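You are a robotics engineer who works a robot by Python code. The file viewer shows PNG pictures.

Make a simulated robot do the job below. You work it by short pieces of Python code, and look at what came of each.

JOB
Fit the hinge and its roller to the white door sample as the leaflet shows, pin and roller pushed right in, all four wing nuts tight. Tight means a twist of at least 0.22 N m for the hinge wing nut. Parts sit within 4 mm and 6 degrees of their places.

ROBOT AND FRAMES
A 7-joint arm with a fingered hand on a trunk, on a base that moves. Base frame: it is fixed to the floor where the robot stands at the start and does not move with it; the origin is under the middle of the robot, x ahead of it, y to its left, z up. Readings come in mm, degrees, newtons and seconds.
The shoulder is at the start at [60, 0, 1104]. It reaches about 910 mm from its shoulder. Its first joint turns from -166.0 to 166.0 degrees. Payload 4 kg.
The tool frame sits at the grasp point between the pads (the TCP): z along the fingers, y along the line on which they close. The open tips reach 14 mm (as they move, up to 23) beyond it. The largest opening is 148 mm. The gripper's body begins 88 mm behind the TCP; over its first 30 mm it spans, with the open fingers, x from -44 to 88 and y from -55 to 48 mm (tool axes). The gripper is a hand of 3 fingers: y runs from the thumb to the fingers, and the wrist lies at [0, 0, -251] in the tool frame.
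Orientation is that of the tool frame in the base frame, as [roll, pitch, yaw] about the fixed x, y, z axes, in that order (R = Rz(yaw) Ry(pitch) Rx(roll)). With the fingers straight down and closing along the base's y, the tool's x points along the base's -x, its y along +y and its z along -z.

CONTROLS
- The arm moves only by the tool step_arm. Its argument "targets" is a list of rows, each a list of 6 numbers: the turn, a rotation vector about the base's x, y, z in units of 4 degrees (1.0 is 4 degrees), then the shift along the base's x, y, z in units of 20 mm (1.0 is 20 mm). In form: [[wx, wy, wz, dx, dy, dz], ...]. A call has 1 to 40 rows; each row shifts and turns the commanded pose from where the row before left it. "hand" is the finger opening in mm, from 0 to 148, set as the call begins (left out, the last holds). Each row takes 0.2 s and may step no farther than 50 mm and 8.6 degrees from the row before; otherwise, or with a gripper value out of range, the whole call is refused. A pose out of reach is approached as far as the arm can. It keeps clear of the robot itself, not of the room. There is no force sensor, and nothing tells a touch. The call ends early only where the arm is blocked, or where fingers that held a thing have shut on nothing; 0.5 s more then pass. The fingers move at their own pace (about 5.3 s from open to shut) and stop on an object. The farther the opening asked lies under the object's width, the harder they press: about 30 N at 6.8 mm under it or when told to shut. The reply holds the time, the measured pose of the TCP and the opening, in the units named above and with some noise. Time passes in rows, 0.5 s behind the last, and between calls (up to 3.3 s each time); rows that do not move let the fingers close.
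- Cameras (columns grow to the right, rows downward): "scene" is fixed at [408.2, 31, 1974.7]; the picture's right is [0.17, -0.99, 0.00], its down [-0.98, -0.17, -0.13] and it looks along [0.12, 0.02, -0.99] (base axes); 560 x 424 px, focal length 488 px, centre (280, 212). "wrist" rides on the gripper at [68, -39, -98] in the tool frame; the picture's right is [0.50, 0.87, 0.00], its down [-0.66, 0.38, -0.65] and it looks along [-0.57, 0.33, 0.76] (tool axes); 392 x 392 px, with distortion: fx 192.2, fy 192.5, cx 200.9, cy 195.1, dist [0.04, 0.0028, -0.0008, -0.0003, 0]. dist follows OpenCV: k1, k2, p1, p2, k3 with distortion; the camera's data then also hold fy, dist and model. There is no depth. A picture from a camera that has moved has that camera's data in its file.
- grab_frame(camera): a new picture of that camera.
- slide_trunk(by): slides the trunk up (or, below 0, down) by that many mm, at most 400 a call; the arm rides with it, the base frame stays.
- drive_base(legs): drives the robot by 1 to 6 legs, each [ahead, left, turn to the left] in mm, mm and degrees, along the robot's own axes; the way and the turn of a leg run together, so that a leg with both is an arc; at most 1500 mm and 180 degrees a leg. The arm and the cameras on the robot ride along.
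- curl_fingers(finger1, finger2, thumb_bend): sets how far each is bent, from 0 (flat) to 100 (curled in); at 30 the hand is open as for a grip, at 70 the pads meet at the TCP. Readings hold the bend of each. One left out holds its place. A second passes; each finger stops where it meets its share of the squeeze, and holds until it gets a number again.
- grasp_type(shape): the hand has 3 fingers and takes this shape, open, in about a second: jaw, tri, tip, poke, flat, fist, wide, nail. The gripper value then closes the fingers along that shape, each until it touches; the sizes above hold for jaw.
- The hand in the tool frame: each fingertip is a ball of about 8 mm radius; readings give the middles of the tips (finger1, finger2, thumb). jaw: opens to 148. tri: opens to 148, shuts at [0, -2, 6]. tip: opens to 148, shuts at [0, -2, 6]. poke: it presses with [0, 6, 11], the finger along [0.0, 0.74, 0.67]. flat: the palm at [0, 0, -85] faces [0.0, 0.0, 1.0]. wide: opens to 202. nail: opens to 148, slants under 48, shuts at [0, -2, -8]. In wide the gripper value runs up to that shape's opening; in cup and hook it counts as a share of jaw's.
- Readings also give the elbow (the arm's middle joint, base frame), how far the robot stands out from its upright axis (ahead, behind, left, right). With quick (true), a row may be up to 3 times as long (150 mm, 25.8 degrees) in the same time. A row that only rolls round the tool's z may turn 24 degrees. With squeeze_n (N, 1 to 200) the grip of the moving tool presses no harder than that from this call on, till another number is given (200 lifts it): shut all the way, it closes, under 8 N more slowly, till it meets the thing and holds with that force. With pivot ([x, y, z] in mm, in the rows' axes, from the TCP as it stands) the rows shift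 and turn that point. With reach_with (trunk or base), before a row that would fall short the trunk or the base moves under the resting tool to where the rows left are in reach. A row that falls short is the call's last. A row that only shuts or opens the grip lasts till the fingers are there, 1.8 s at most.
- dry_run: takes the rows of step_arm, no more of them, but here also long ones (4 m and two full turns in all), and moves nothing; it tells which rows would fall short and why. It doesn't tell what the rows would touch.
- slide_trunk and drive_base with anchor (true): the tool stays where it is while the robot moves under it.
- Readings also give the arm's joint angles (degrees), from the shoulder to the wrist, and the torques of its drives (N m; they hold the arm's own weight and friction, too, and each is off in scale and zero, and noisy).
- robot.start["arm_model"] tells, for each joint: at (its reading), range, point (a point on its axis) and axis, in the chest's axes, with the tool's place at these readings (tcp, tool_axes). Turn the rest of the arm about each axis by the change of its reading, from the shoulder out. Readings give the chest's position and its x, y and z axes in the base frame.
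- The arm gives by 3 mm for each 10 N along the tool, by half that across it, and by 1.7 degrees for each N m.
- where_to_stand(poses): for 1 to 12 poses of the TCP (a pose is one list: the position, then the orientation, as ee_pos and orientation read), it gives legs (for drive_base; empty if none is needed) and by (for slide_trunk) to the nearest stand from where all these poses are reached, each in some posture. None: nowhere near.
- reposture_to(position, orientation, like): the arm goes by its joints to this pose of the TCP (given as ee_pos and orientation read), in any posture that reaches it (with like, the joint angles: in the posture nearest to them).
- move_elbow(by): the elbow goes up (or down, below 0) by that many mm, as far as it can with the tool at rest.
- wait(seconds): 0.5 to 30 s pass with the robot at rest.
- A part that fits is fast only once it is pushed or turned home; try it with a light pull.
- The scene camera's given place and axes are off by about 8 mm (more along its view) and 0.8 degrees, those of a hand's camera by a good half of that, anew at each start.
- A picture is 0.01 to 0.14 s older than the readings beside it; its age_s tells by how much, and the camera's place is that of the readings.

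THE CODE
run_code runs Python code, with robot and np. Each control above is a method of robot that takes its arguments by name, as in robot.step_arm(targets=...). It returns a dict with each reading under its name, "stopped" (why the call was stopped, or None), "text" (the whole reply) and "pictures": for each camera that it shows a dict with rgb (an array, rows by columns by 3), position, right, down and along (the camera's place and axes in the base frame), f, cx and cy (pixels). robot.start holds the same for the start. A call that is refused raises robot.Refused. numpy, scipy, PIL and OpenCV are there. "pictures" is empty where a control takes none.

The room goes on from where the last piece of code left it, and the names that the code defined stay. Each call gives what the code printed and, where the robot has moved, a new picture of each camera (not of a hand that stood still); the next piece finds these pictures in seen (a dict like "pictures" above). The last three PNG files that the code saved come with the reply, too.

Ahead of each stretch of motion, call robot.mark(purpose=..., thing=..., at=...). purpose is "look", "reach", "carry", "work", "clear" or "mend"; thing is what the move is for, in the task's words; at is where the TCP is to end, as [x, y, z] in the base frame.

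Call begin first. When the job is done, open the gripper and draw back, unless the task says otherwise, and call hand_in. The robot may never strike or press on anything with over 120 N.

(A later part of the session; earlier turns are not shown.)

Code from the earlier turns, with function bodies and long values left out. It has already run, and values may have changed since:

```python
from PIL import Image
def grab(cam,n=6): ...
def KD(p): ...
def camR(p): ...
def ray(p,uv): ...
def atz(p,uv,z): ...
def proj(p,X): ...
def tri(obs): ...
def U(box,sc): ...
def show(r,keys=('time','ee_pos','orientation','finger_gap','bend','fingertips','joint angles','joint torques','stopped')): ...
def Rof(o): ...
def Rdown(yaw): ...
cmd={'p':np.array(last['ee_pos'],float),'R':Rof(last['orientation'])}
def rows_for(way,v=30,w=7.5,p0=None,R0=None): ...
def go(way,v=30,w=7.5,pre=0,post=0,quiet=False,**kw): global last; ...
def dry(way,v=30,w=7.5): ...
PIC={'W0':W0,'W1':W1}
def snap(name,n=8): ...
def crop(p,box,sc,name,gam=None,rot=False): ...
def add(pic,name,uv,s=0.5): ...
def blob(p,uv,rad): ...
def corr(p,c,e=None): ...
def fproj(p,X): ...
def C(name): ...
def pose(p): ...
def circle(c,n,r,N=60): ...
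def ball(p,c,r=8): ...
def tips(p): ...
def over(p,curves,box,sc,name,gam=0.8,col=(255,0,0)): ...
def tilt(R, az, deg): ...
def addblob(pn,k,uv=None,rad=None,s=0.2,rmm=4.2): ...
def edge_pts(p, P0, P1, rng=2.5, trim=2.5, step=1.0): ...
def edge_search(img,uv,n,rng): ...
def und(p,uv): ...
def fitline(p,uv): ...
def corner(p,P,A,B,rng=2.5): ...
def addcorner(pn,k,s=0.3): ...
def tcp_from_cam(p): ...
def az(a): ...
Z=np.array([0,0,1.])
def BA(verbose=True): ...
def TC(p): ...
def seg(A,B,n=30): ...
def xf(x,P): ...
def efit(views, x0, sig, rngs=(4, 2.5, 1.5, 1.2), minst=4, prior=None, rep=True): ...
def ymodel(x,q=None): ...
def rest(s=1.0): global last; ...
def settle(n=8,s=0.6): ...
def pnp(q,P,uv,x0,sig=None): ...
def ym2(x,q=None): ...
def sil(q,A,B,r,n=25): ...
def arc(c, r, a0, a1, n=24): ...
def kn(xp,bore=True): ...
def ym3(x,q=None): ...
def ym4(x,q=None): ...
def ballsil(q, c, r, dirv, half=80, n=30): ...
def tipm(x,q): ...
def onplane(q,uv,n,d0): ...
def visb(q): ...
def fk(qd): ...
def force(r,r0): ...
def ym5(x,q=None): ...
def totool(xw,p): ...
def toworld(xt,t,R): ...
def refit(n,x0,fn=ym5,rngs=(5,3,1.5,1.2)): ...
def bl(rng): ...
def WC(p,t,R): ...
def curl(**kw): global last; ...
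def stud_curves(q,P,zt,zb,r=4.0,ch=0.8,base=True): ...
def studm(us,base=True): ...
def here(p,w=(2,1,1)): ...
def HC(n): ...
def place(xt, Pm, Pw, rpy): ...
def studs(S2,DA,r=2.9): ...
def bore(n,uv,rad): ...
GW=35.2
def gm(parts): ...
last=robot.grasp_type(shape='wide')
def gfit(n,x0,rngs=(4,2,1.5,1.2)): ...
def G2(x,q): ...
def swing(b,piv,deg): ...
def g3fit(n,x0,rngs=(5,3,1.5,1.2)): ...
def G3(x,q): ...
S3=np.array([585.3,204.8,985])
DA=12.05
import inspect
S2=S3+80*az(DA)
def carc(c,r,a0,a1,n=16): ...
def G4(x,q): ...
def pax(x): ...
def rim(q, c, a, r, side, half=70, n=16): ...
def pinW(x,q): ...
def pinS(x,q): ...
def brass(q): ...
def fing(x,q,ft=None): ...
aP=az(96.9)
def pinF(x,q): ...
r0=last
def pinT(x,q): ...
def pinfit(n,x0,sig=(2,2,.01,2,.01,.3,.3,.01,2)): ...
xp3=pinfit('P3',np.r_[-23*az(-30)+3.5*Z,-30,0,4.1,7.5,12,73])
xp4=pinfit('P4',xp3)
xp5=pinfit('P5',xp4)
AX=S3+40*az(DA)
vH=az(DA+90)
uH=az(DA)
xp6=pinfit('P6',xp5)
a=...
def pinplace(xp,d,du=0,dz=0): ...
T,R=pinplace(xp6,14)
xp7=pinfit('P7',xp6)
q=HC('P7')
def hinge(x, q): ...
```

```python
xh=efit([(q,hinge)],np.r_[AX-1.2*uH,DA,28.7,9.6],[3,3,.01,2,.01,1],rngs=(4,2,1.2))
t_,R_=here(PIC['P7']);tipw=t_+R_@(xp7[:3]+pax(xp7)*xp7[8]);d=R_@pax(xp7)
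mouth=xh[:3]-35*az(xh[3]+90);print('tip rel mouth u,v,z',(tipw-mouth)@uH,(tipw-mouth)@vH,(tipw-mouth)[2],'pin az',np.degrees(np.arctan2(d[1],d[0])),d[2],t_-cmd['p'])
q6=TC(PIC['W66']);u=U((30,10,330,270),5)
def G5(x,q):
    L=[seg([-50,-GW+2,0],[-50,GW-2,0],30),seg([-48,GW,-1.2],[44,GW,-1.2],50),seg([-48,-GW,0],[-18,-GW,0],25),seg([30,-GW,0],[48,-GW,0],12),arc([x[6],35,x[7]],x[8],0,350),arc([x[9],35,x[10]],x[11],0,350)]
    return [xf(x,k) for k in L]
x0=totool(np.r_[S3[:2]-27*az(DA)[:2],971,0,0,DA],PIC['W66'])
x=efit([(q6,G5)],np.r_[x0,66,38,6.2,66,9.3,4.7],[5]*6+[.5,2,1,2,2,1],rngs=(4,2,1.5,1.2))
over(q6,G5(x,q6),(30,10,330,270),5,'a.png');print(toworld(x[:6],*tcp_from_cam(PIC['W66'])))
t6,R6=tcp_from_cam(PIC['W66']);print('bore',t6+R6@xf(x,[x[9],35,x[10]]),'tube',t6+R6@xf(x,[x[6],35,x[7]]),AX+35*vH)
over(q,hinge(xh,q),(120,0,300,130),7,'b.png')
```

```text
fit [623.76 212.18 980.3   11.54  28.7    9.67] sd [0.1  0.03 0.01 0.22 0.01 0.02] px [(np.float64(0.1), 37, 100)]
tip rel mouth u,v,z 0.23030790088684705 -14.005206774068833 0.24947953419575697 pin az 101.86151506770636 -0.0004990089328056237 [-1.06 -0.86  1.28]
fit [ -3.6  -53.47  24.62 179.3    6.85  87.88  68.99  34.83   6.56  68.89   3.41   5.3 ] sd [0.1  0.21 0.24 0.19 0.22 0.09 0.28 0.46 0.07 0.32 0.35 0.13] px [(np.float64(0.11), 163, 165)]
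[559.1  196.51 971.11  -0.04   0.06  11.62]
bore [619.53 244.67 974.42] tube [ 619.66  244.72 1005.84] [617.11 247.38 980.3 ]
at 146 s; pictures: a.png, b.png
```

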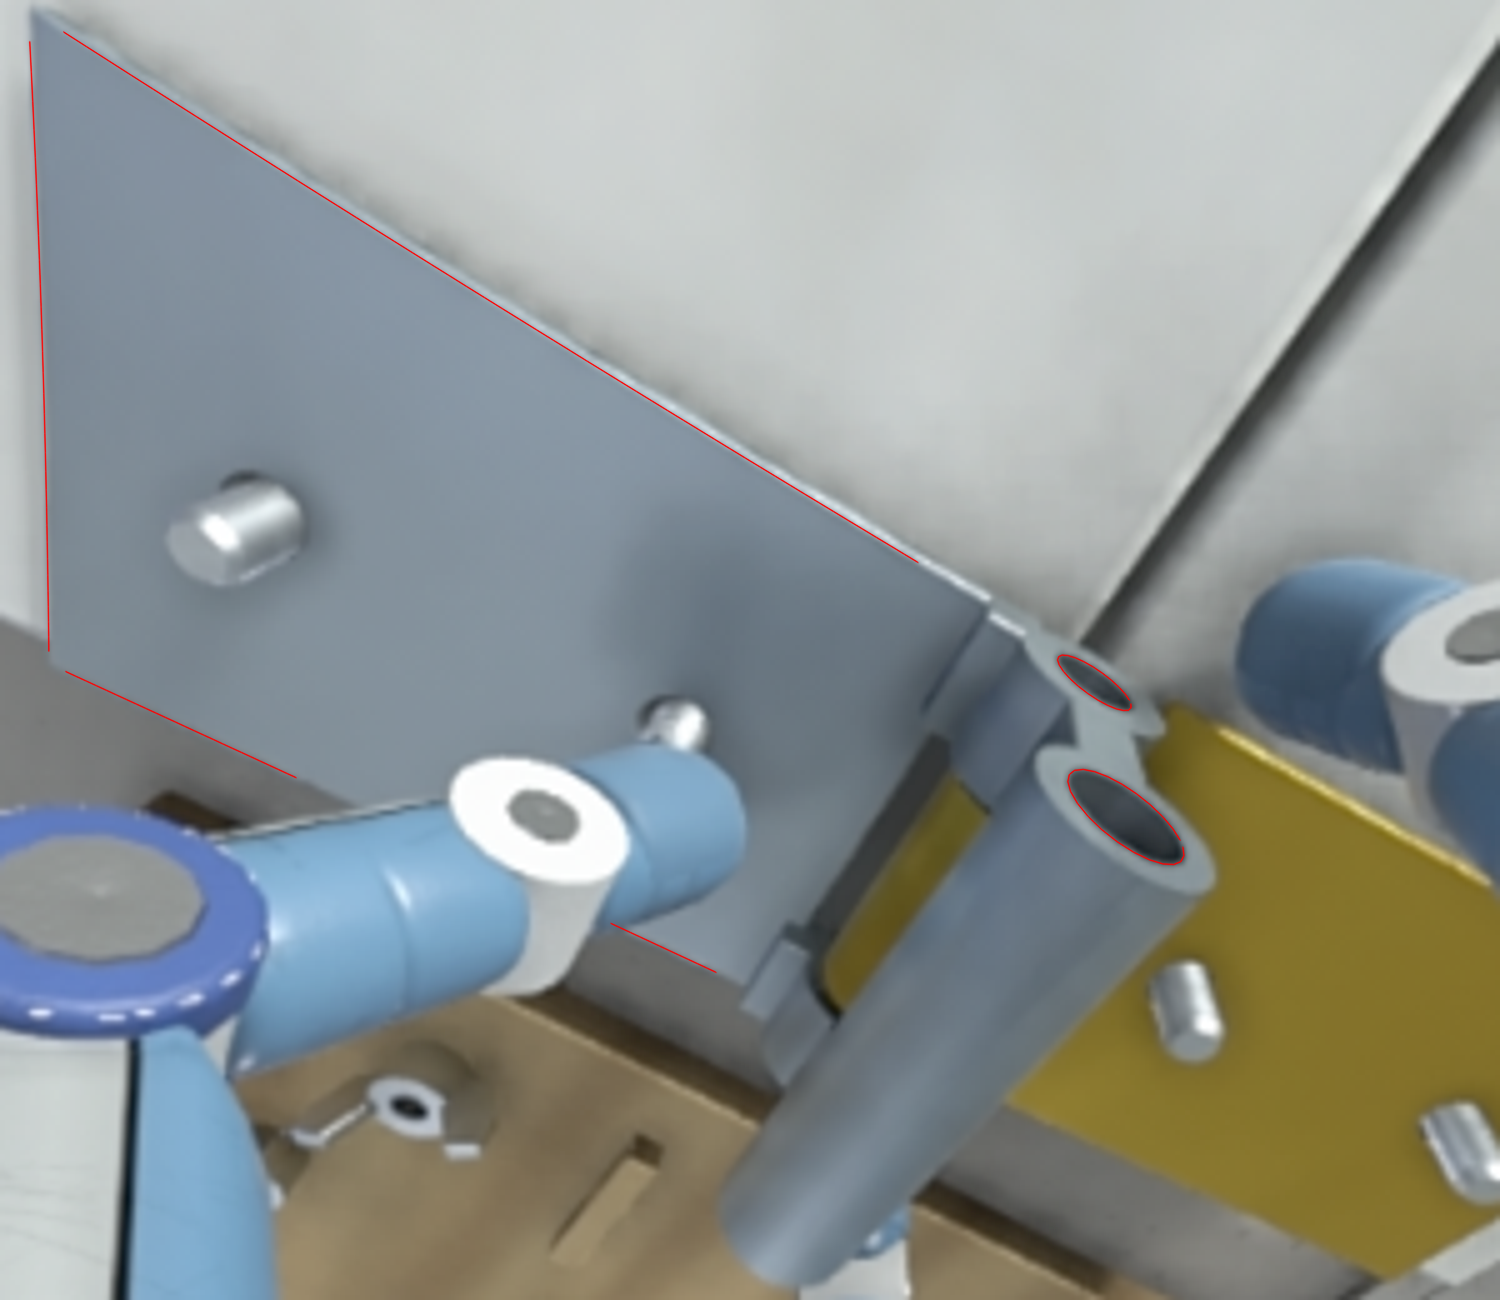

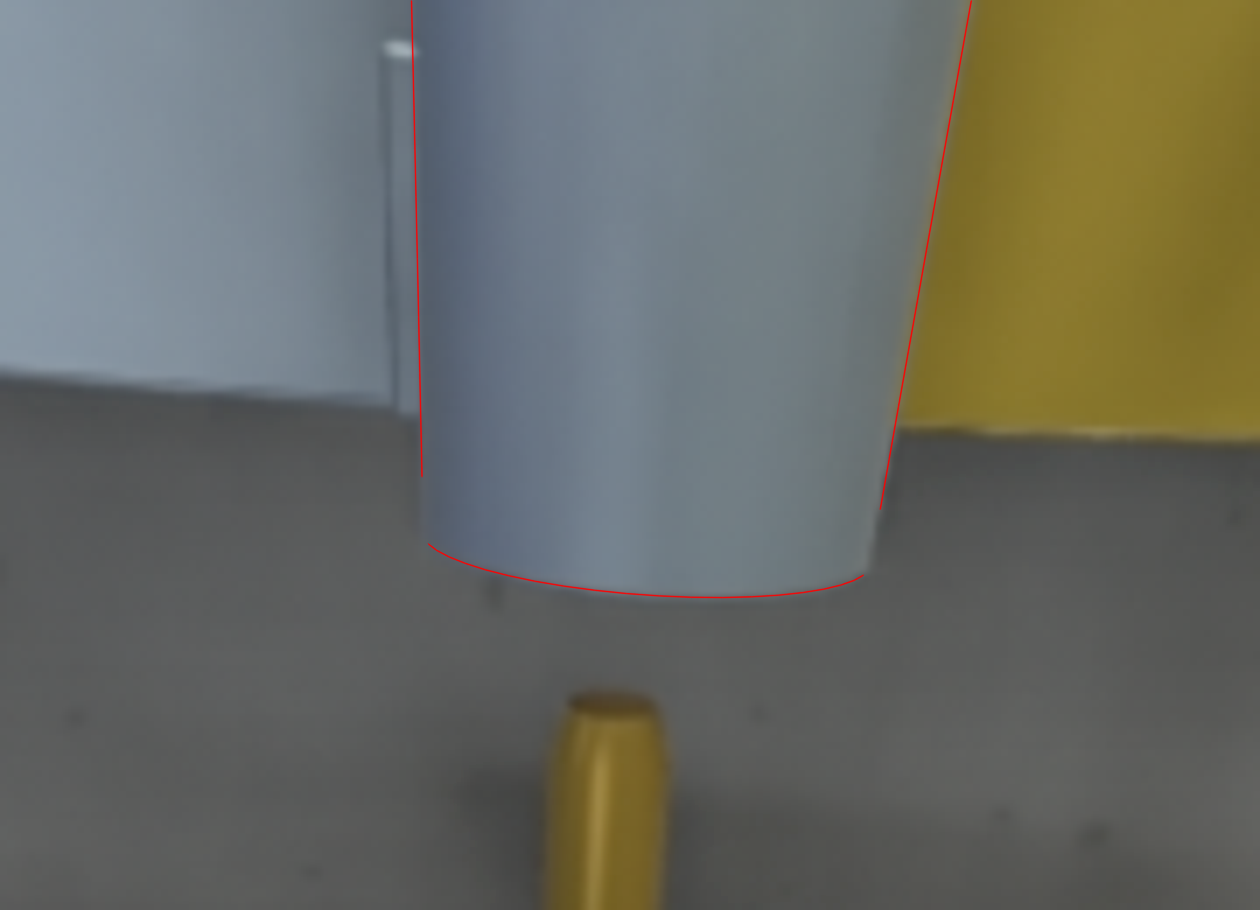

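```python
names=[n for n,p in PIC.items() if p['rgb'].shape[0]==392];print(len(names))
from PIL import ImageDraw
im=Image.new('RGB',(10*160,8*160))
for i,n in enumerate(names[:80]):
    t=Image.fromarray(PIC[n]['rgb']).resize((160,160),Image.LANCZOS);ImageDraw.Draw(t).text((2,2),n,fill=(255,0,0));im.paste(t,(i%10*160,i//10*160))
im.save('a.png');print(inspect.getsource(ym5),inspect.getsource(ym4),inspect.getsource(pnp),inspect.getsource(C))
```

```text
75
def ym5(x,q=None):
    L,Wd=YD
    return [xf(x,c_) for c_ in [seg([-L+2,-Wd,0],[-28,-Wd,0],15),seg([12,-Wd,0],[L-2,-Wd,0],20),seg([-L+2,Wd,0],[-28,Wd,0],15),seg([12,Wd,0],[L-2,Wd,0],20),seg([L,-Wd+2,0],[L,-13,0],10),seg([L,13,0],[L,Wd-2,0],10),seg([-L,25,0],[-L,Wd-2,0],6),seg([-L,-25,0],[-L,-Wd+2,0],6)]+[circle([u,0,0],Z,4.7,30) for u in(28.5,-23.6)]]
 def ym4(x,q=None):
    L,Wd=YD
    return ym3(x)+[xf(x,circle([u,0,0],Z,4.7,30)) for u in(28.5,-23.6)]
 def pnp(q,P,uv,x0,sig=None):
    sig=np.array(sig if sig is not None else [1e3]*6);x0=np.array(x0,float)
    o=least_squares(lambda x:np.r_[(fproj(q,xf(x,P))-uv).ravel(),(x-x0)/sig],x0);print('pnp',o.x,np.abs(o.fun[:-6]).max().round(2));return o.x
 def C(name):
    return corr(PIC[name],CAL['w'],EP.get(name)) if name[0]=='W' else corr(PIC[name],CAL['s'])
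at 146 s; pictures: a.png
```

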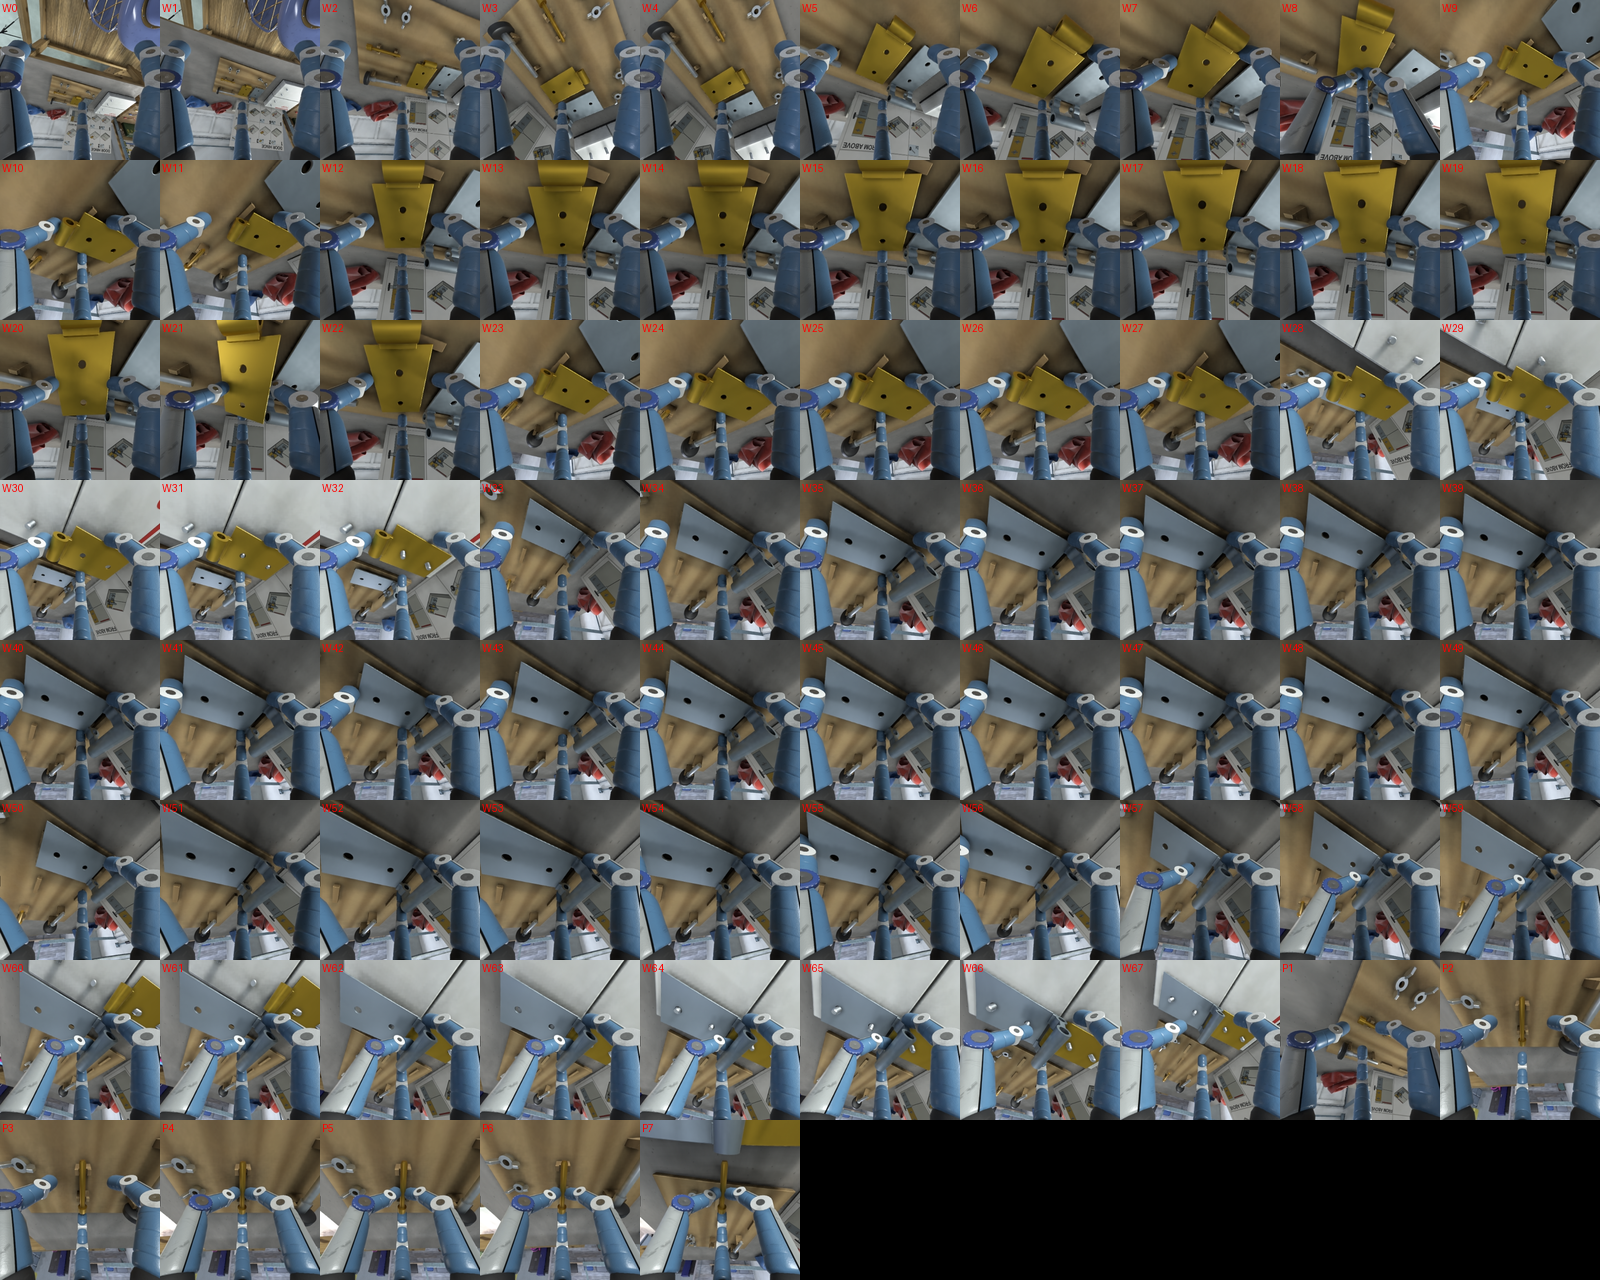

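```python
def HC2(n): return WC(PIC[n],*tcp_from_cam(PIC[n]))
qa,qb_=HC2('W32'),HC2('W61');print((qa['position']-AX)@np.c_[uH,vH,Z],(qb_['position']-AX)@np.c_[uH,vH,Z])
def kA(x,q):
    c=AX+x[0]*uH+x[1]*Z;return [sil(q,c-15*vH,c+16*vH,x[2])[k] for k in (0,1)]+[circle(c+x[3]*vH,vH,x[4],30)]
def kB(x,q):
    c=AX+x[0]*uH+x[1]*Z;return sil(q,c-15*vH,c+16*vH,x[2])
xk=efit([(qa,kA),(qb_,kB)],[0,-1.5,9,18.3,4.8],[3,5,1,2,1],rngs=(3,2,1.2))
over(qa,kA(xk,qa)+studs(S2,DA),(80,90,290,240),6,'a.png');over(qb_,kB(xk,qb_)+studs(S2,DA),(210,30,370,160),8,'b.png')
crop(PIC['W22'],(200,130,330,290),8,'c.png',0.7)
```

```text
[ 1.36 66.33 95.77] [-41.11   2.87 132.98]
fit [ 0.77 -0.84  9.46 17.56  5.05] sd [0.05 0.2  0.04 0.12 0.07] px [(np.float64(0.35), 77, 80), (np.float64(0.33), 50, 50)]
at 146 s; pictures: a.png, b.png, c.png
```

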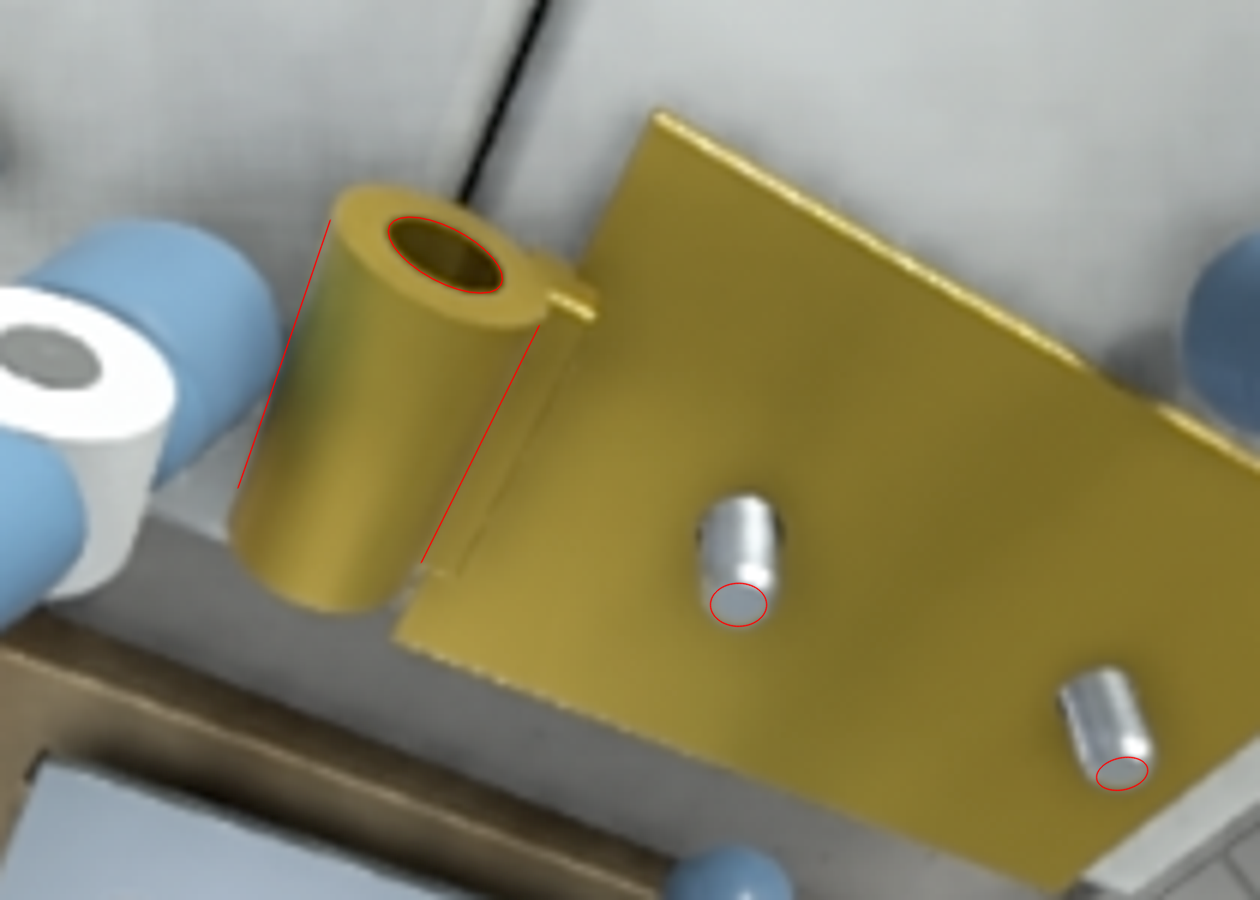

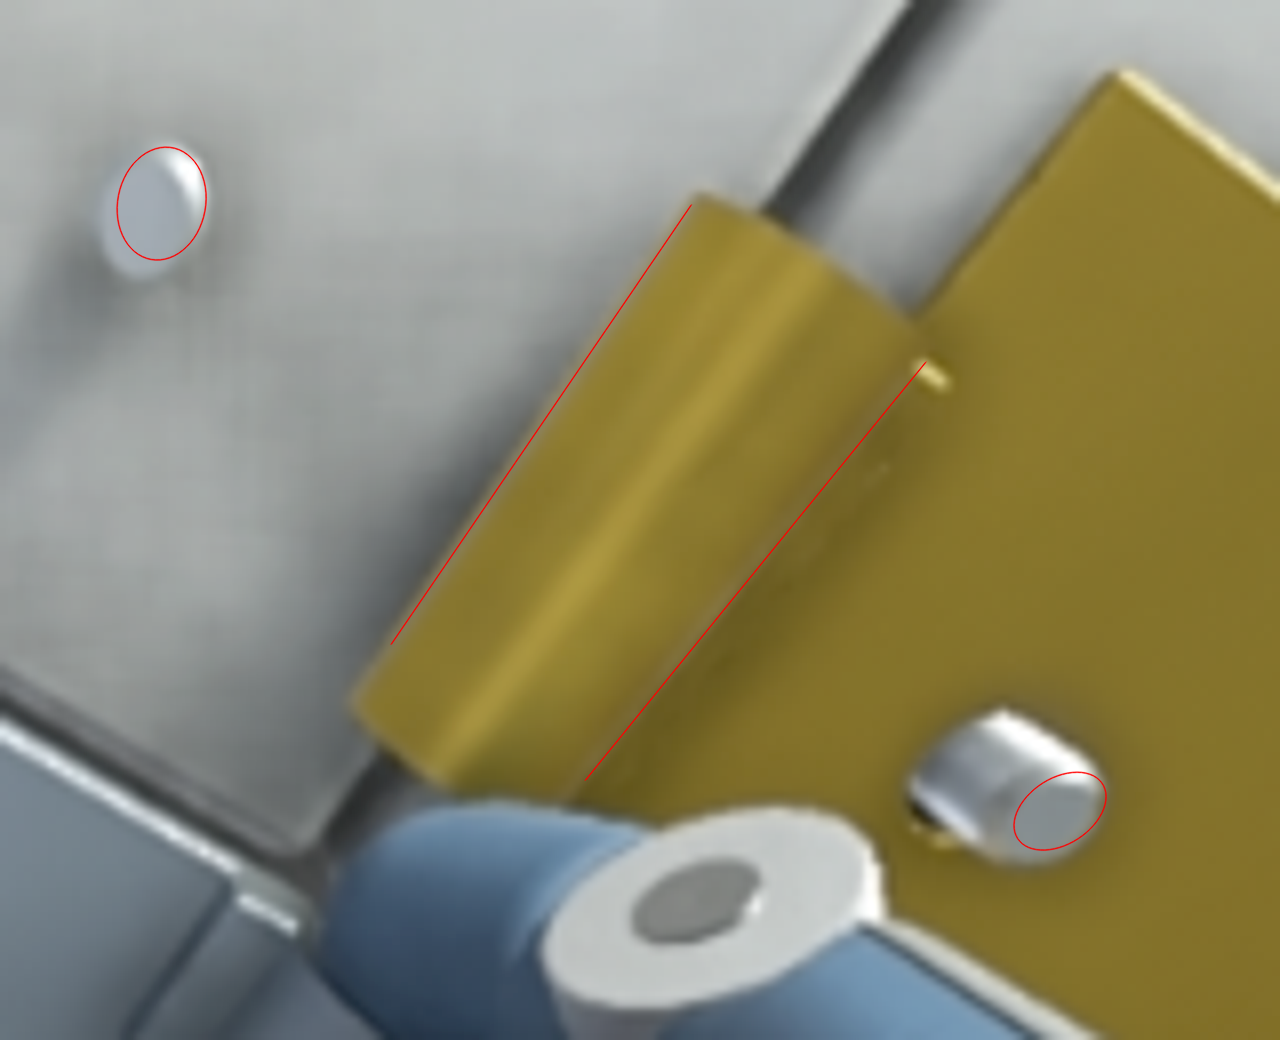

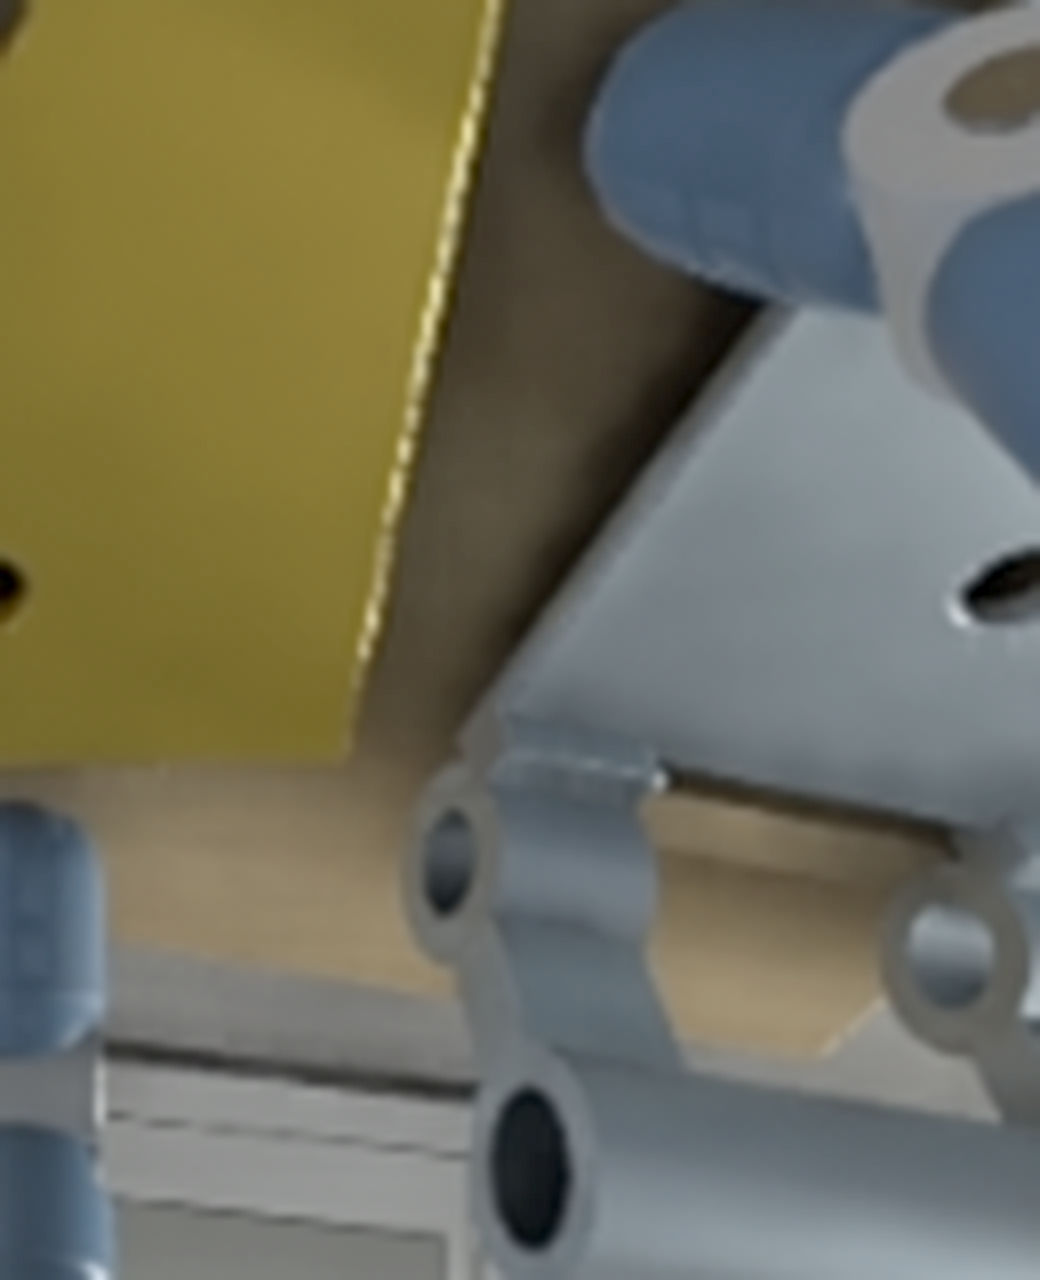

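```python
vI=az(101.8);r0=last
robot.mark(purpose='work',thing='hinge pin',at=list(map(float,cmd['p']+43*vI-1.3*Z)))
p=cmd['p']+10*vI-1.3*Z+0.2*uH
go([(p,None,5),(p+9*vI,None,2.3)]); snap('P8'); print(force(last,r0))
def side(ns,box,sc,f='a.png',gam=0.85):
    a=np.hstack([np.array(Image.fromarray(PIC[n]['rgb']).crop(box).resize((int((box[2]-box[0])*sc),int((box[3]-box[1])*sc)),Image.BICUBIC)) for n in ns]);Image.fromarray((255*(a/255.)**gam).astype(np.uint8)).save(f)
side(['P7','P8'],(150,80,260,250),6)
```

```text
time:147.8 | ee_pos:[639.7, 132.4, 984.3] | orientation:[-180.0, 0.1, 74.5] | finger_gap:4.4 | bend:[69.0, 52.0, 69.0] | fingertips:[[9.2, 6.8, 4.7], [-36.3, 20.0, 5.8], [-0.1, -10.8, 6.1]] | joint angles:[-59.8, 40.8, -61.6, 99.2, 39.4, 64.6, 1.4] | joint torques:[0.31, -12.88, -4.44, -6.22, 0.1, -0.07, -0.09] | stopped:None
  err [-1.16 -1.93  2.8 ] [-0.1   0.03 -0.08]
[-0.6  0.   1.8]
at 148 s; pictures: scene, wrist, a.png
```

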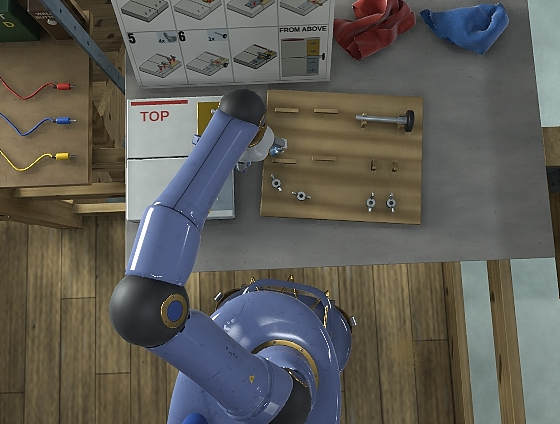

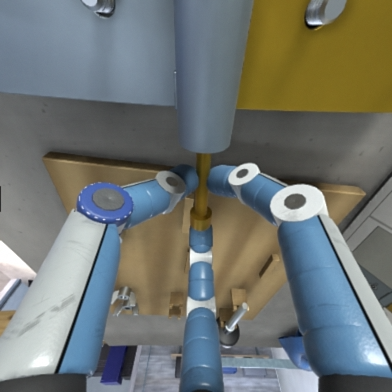

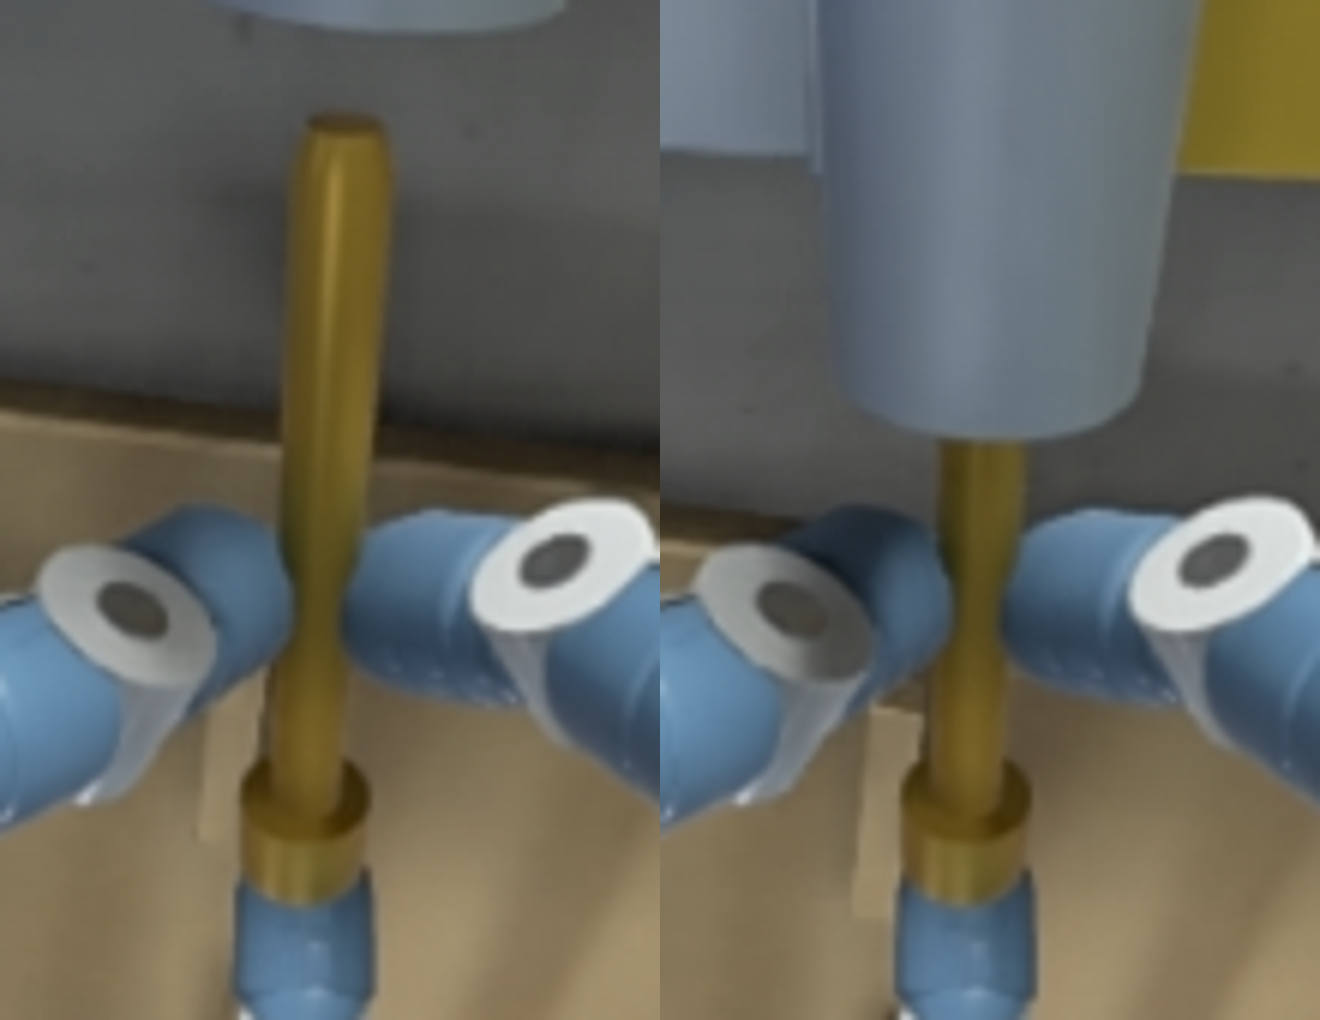

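```python
go([(cmd['p']+16*vI,None,2.7)]); snap('P9'); print(force(last,r0))
ok=np.hypot(*last['fingertips'][1][:2])<43.5
if ok: go([(cmd['p']+11*vI,None,2.8)]); print(force(last,r0))
snap('P10')
side(['P8','P9','P10'],(160,140,250,260),5.5)
q=HC('P10');t_,R_=here(PIC['P10']);print('TCP u,v,z',(t_-AX)@np.c_[uH,vH,Z])
over(q,studs(S2,DA)+hinge(xh,q),(0,0,392,300),3,'b.png')
```

```text
time:149.4 | ee_pos:[636.4, 149.7, 983.6] | orientation:[-180.0, 0.1, 74.5] | finger_gap:4.4 | bend:[69.0, 52.0, 69.0] | fingertips:[[9.2, 6.8, 4.7], [-36.3, 20.0, 5.8], [-0.1, -10.8, 6.1]] | joint angles:[-61.5, 40.9, -61.2, 98.8, 39.3, 64.7, 3.6] | joint torques:[0.45, -13.95, -4.79, -6.52, 0.02, -0.14, -0.13] | stopped:None
  err [-1.19 -0.29  2.1 ] [-0.1   0.03 -0.08]
[-0.8  0.4 -0.1]
time:150.5 | ee_pos:[635.2, 159.5, 983.6] | orientation:[-180.0, 0.1, 74.5] | finger_gap:4.4 | bend:[69.0, 52.0, 69.0] | fingertips:[[8.6, 6.0, 5.1], [-36.3, 20.0, 5.8], [-0.1, -10.8, 6.1]] | joint angles:[-62.3, 41.2, -60.9, 98.3, 39.3, 64.9, 4.9] | joint torques:[-0.02, -13.75, -4.55, -7.12, 0.25, -0.25, -0.04] | stopped:None
  err [-0.14 -1.26  2.1 ] [-0.1   0.03 -0.08]
[-1.4 -0.6 -0. ]
TCP u,v,z [ -0.27 -55.17   1.79]
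at 151 s; pictures: scene, wrist, a.png, b.png
```

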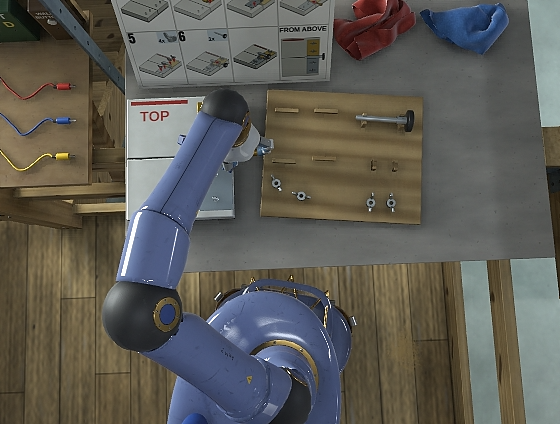

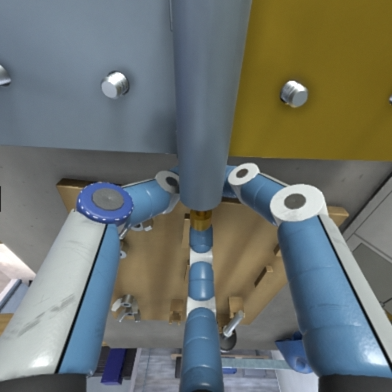

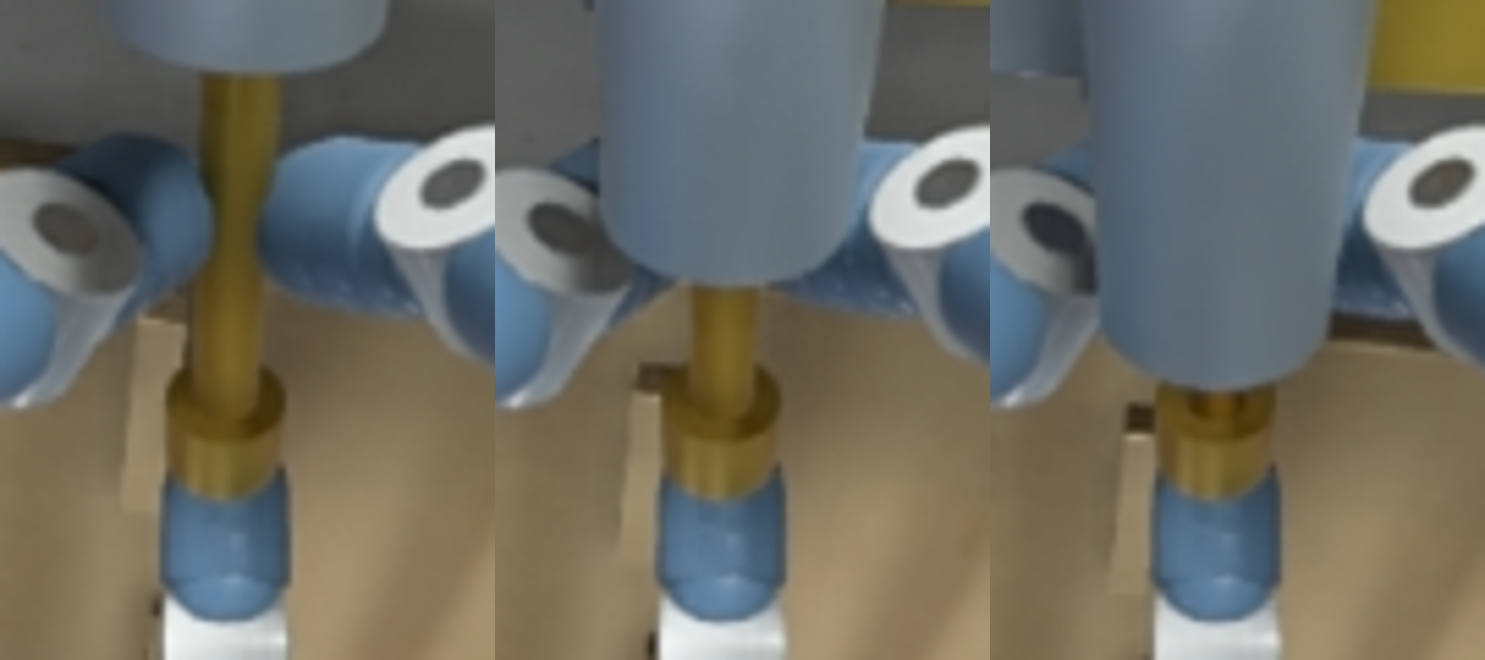

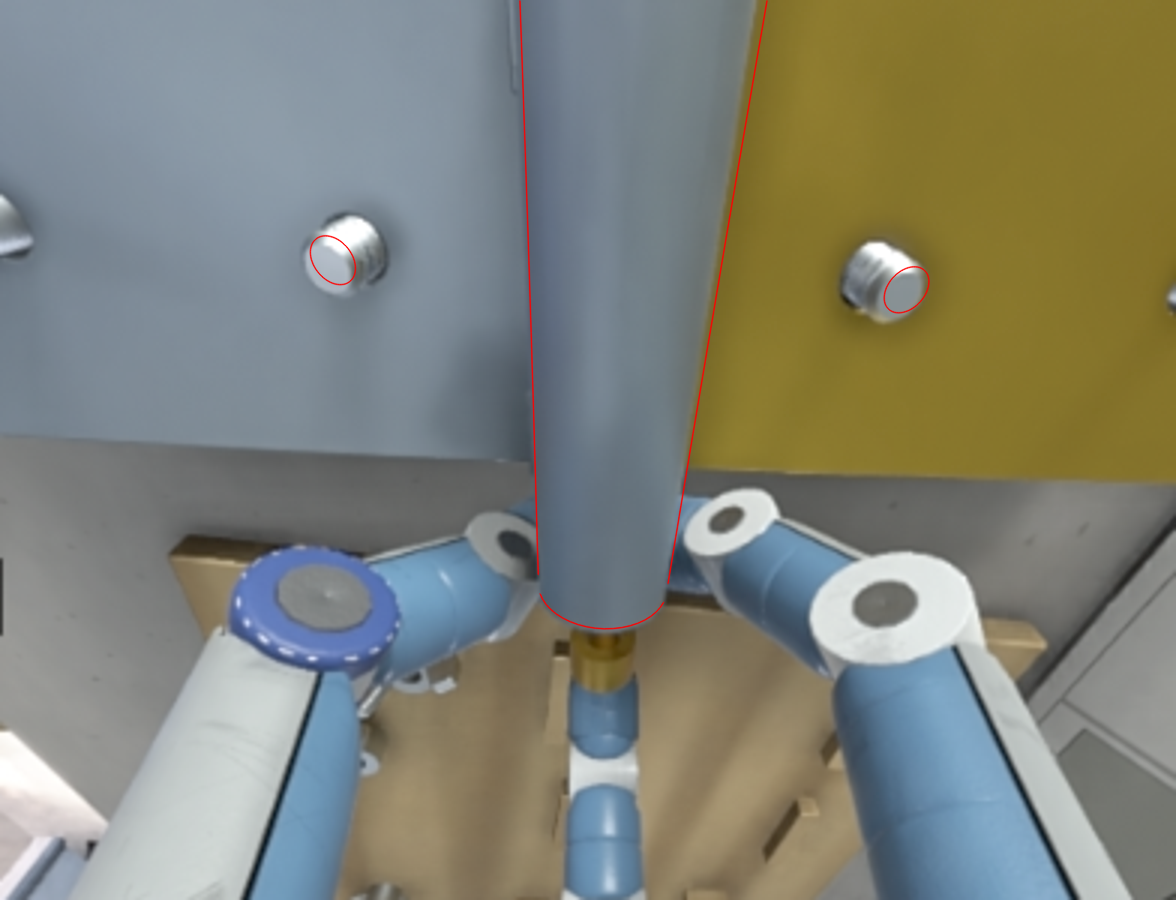

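```python
UVZ=np.c_[uH,vH,Z]
Rp=tilt(Rdown(72.5),281.8,12); off=np.array([-0.7,-0.8,1.0])  # true TCP minus command
c2=28*az(150)+3.7*Z
def pushT(vend,z=978.3): return AX*[1,1,0]+z*Z-0.5*uH+(vend-8)*vH-Rp@c2-off   # vend: place of the head's end face
print(cmd['p'],pushT(-76),pushT(-47.8))
robot.mark(purpose='work',thing='hinge pin',at=list(map(float,pushT(-40))))
r0=last
go([(pushT(-76,977.5),Rp,3,3),(pushT(-60),Rp,4)],hand=36,squeeze_n=40); snap('P11')
def f2w(r,k=1,A=150):
    c=np.array(r['fingertips'][k])+2*az(A)-2.4*Z;return (np.array(r['ee_pos'])+Rof(r['orientation'])@c-AX)@UVZ
print('finger2 centre',f2w(last),force(last,r0)); side(['P10','P11'],(130,120,280,270),5)
```

```text
[635.34 160.76 981.5 ] [636.39 157.68 986.74] [630.5  185.26 986.74]
time:153.2 | ee_pos:[632.9, 172.5, 988.5] | orientation:[-174.1, -10.0, 71.7] | finger_gap:41.7 | bend:[60.0, 53.0, 61.0] | fingertips:[[22.6, 12.3, 6.1], [-33.3, 18.9, 5.9], [-0.3, -26.1, 5.9]] | joint angles:[-56.0, 38.1, -57.0, 99.2, 47.0, 68.1, 0.4] | joint torques:[-0.13, -13.57, -4.39, -6.38, 0.09, 0.09, -0.06] | stopped:None
  err [-0.15 -0.83  1.76] [-0.44  0.1  -0.26]
finger2 centre [ -0.37 -80.29  -3.33] [1.5 0.2 0.3]
at 153 s; pictures: scene, wrist, a.png
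```

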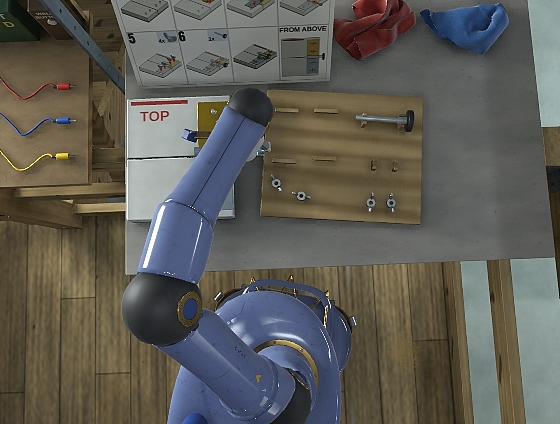

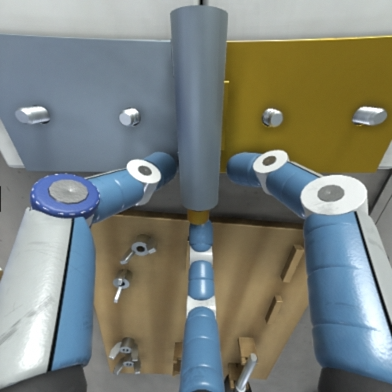

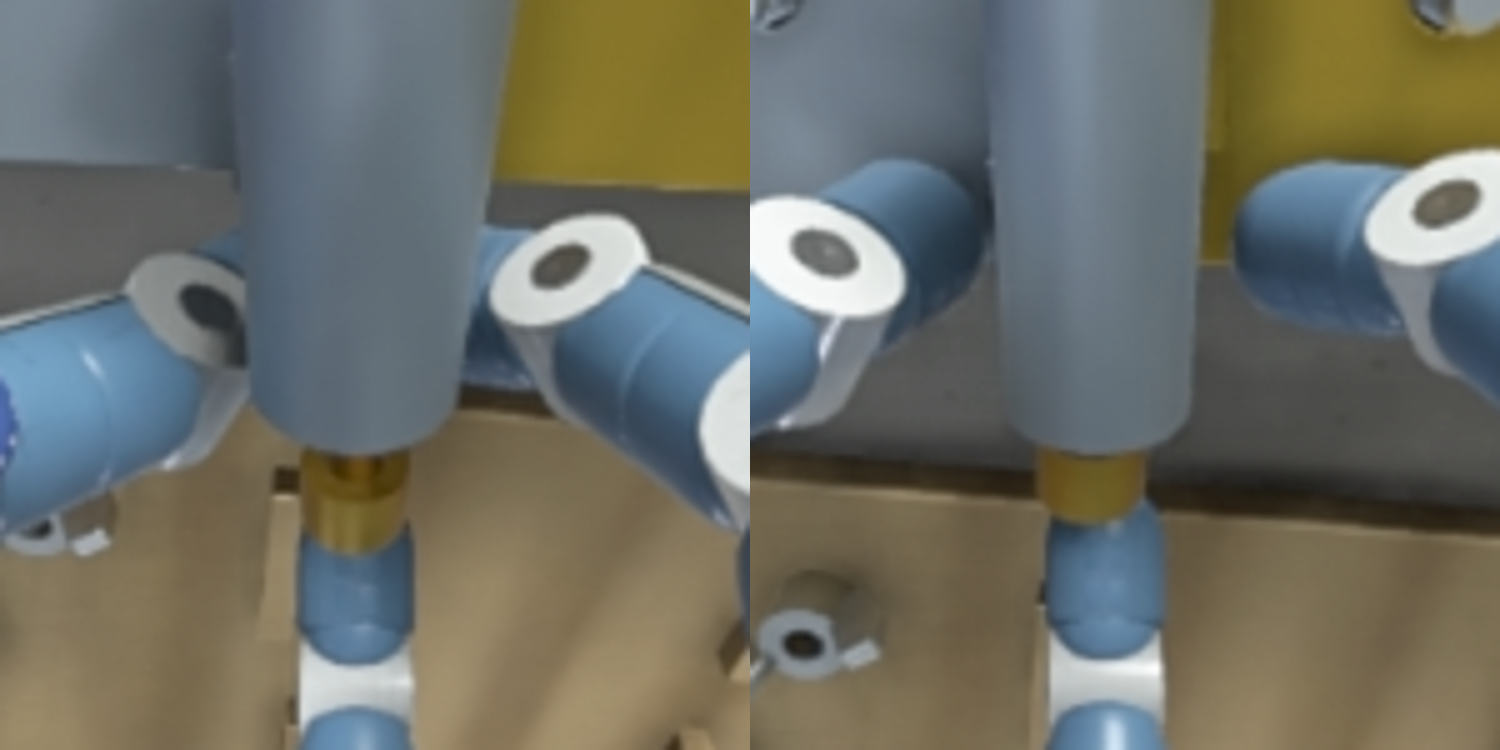

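```python
curl(finger2=61);print('finger2 centre',f2w(last),force(last,r0)); snap('P12')
if np.hypot(*last['fingertips'][1][:2])<31:
    go([(pushT(-46,979)-0.7*uH,Rp,3.5)]); print('finger2 centre',f2w(last),force(last,r0))
snap('P13'); side(['P12','P13'],(130,120,280,270),5)
```

```text
time:154.4 | ee_pos:[632.3, 167.0, 989.8] | orientation:[-174.3, -9.8, 71.6] | finger_gap:29.9 | bend:[60.0, 61.0, 61.0] | fingertips:[[22.6, 12.3, 6.1], [-20.6, 12.2, 5.8], [-0.3, -26.1, 5.9]] | joint angles:[-55.9, 38.1, -57.2, 99.3, 46.7, 68.0, 0.3] | joint torques:[-3.0, -13.97, 0.43, -8.26, 2.08, 1.12, -0.1] | stopped:None
finger2 centre [ -1.64 -71.55   1.07] [ 2.8 -9.3  0.4]
time:155.7 | ee_pos:[631.5, 178.1, 989.9] | orientation:[-174.5, -9.5, 71.5] | finger_gap:29.9 | bend:[60.0, 55.0, 61.0] | fingertips:[[22.6, 12.3, 6.1], [-30.3, 17.4, 7.9], [-0.3, -26.1, 5.9]] | joint angles:[-57.4, 38.0, -57.2, 99.0, 46.3, 67.7, 2.2] | joint torques:[-5.43, -13.98, 3.55, -8.34, 3.28, 1.73, -0.04] | stopped:None
  err [ 2.06 -8.77  2.46] [-1.03 -0.11 -0.53]
finger2 centre [ -0.52 -70.98  -2.83] [  4.1 -15.3   2.6]
at 156 s; pictures: scene, wrist, a.png
```

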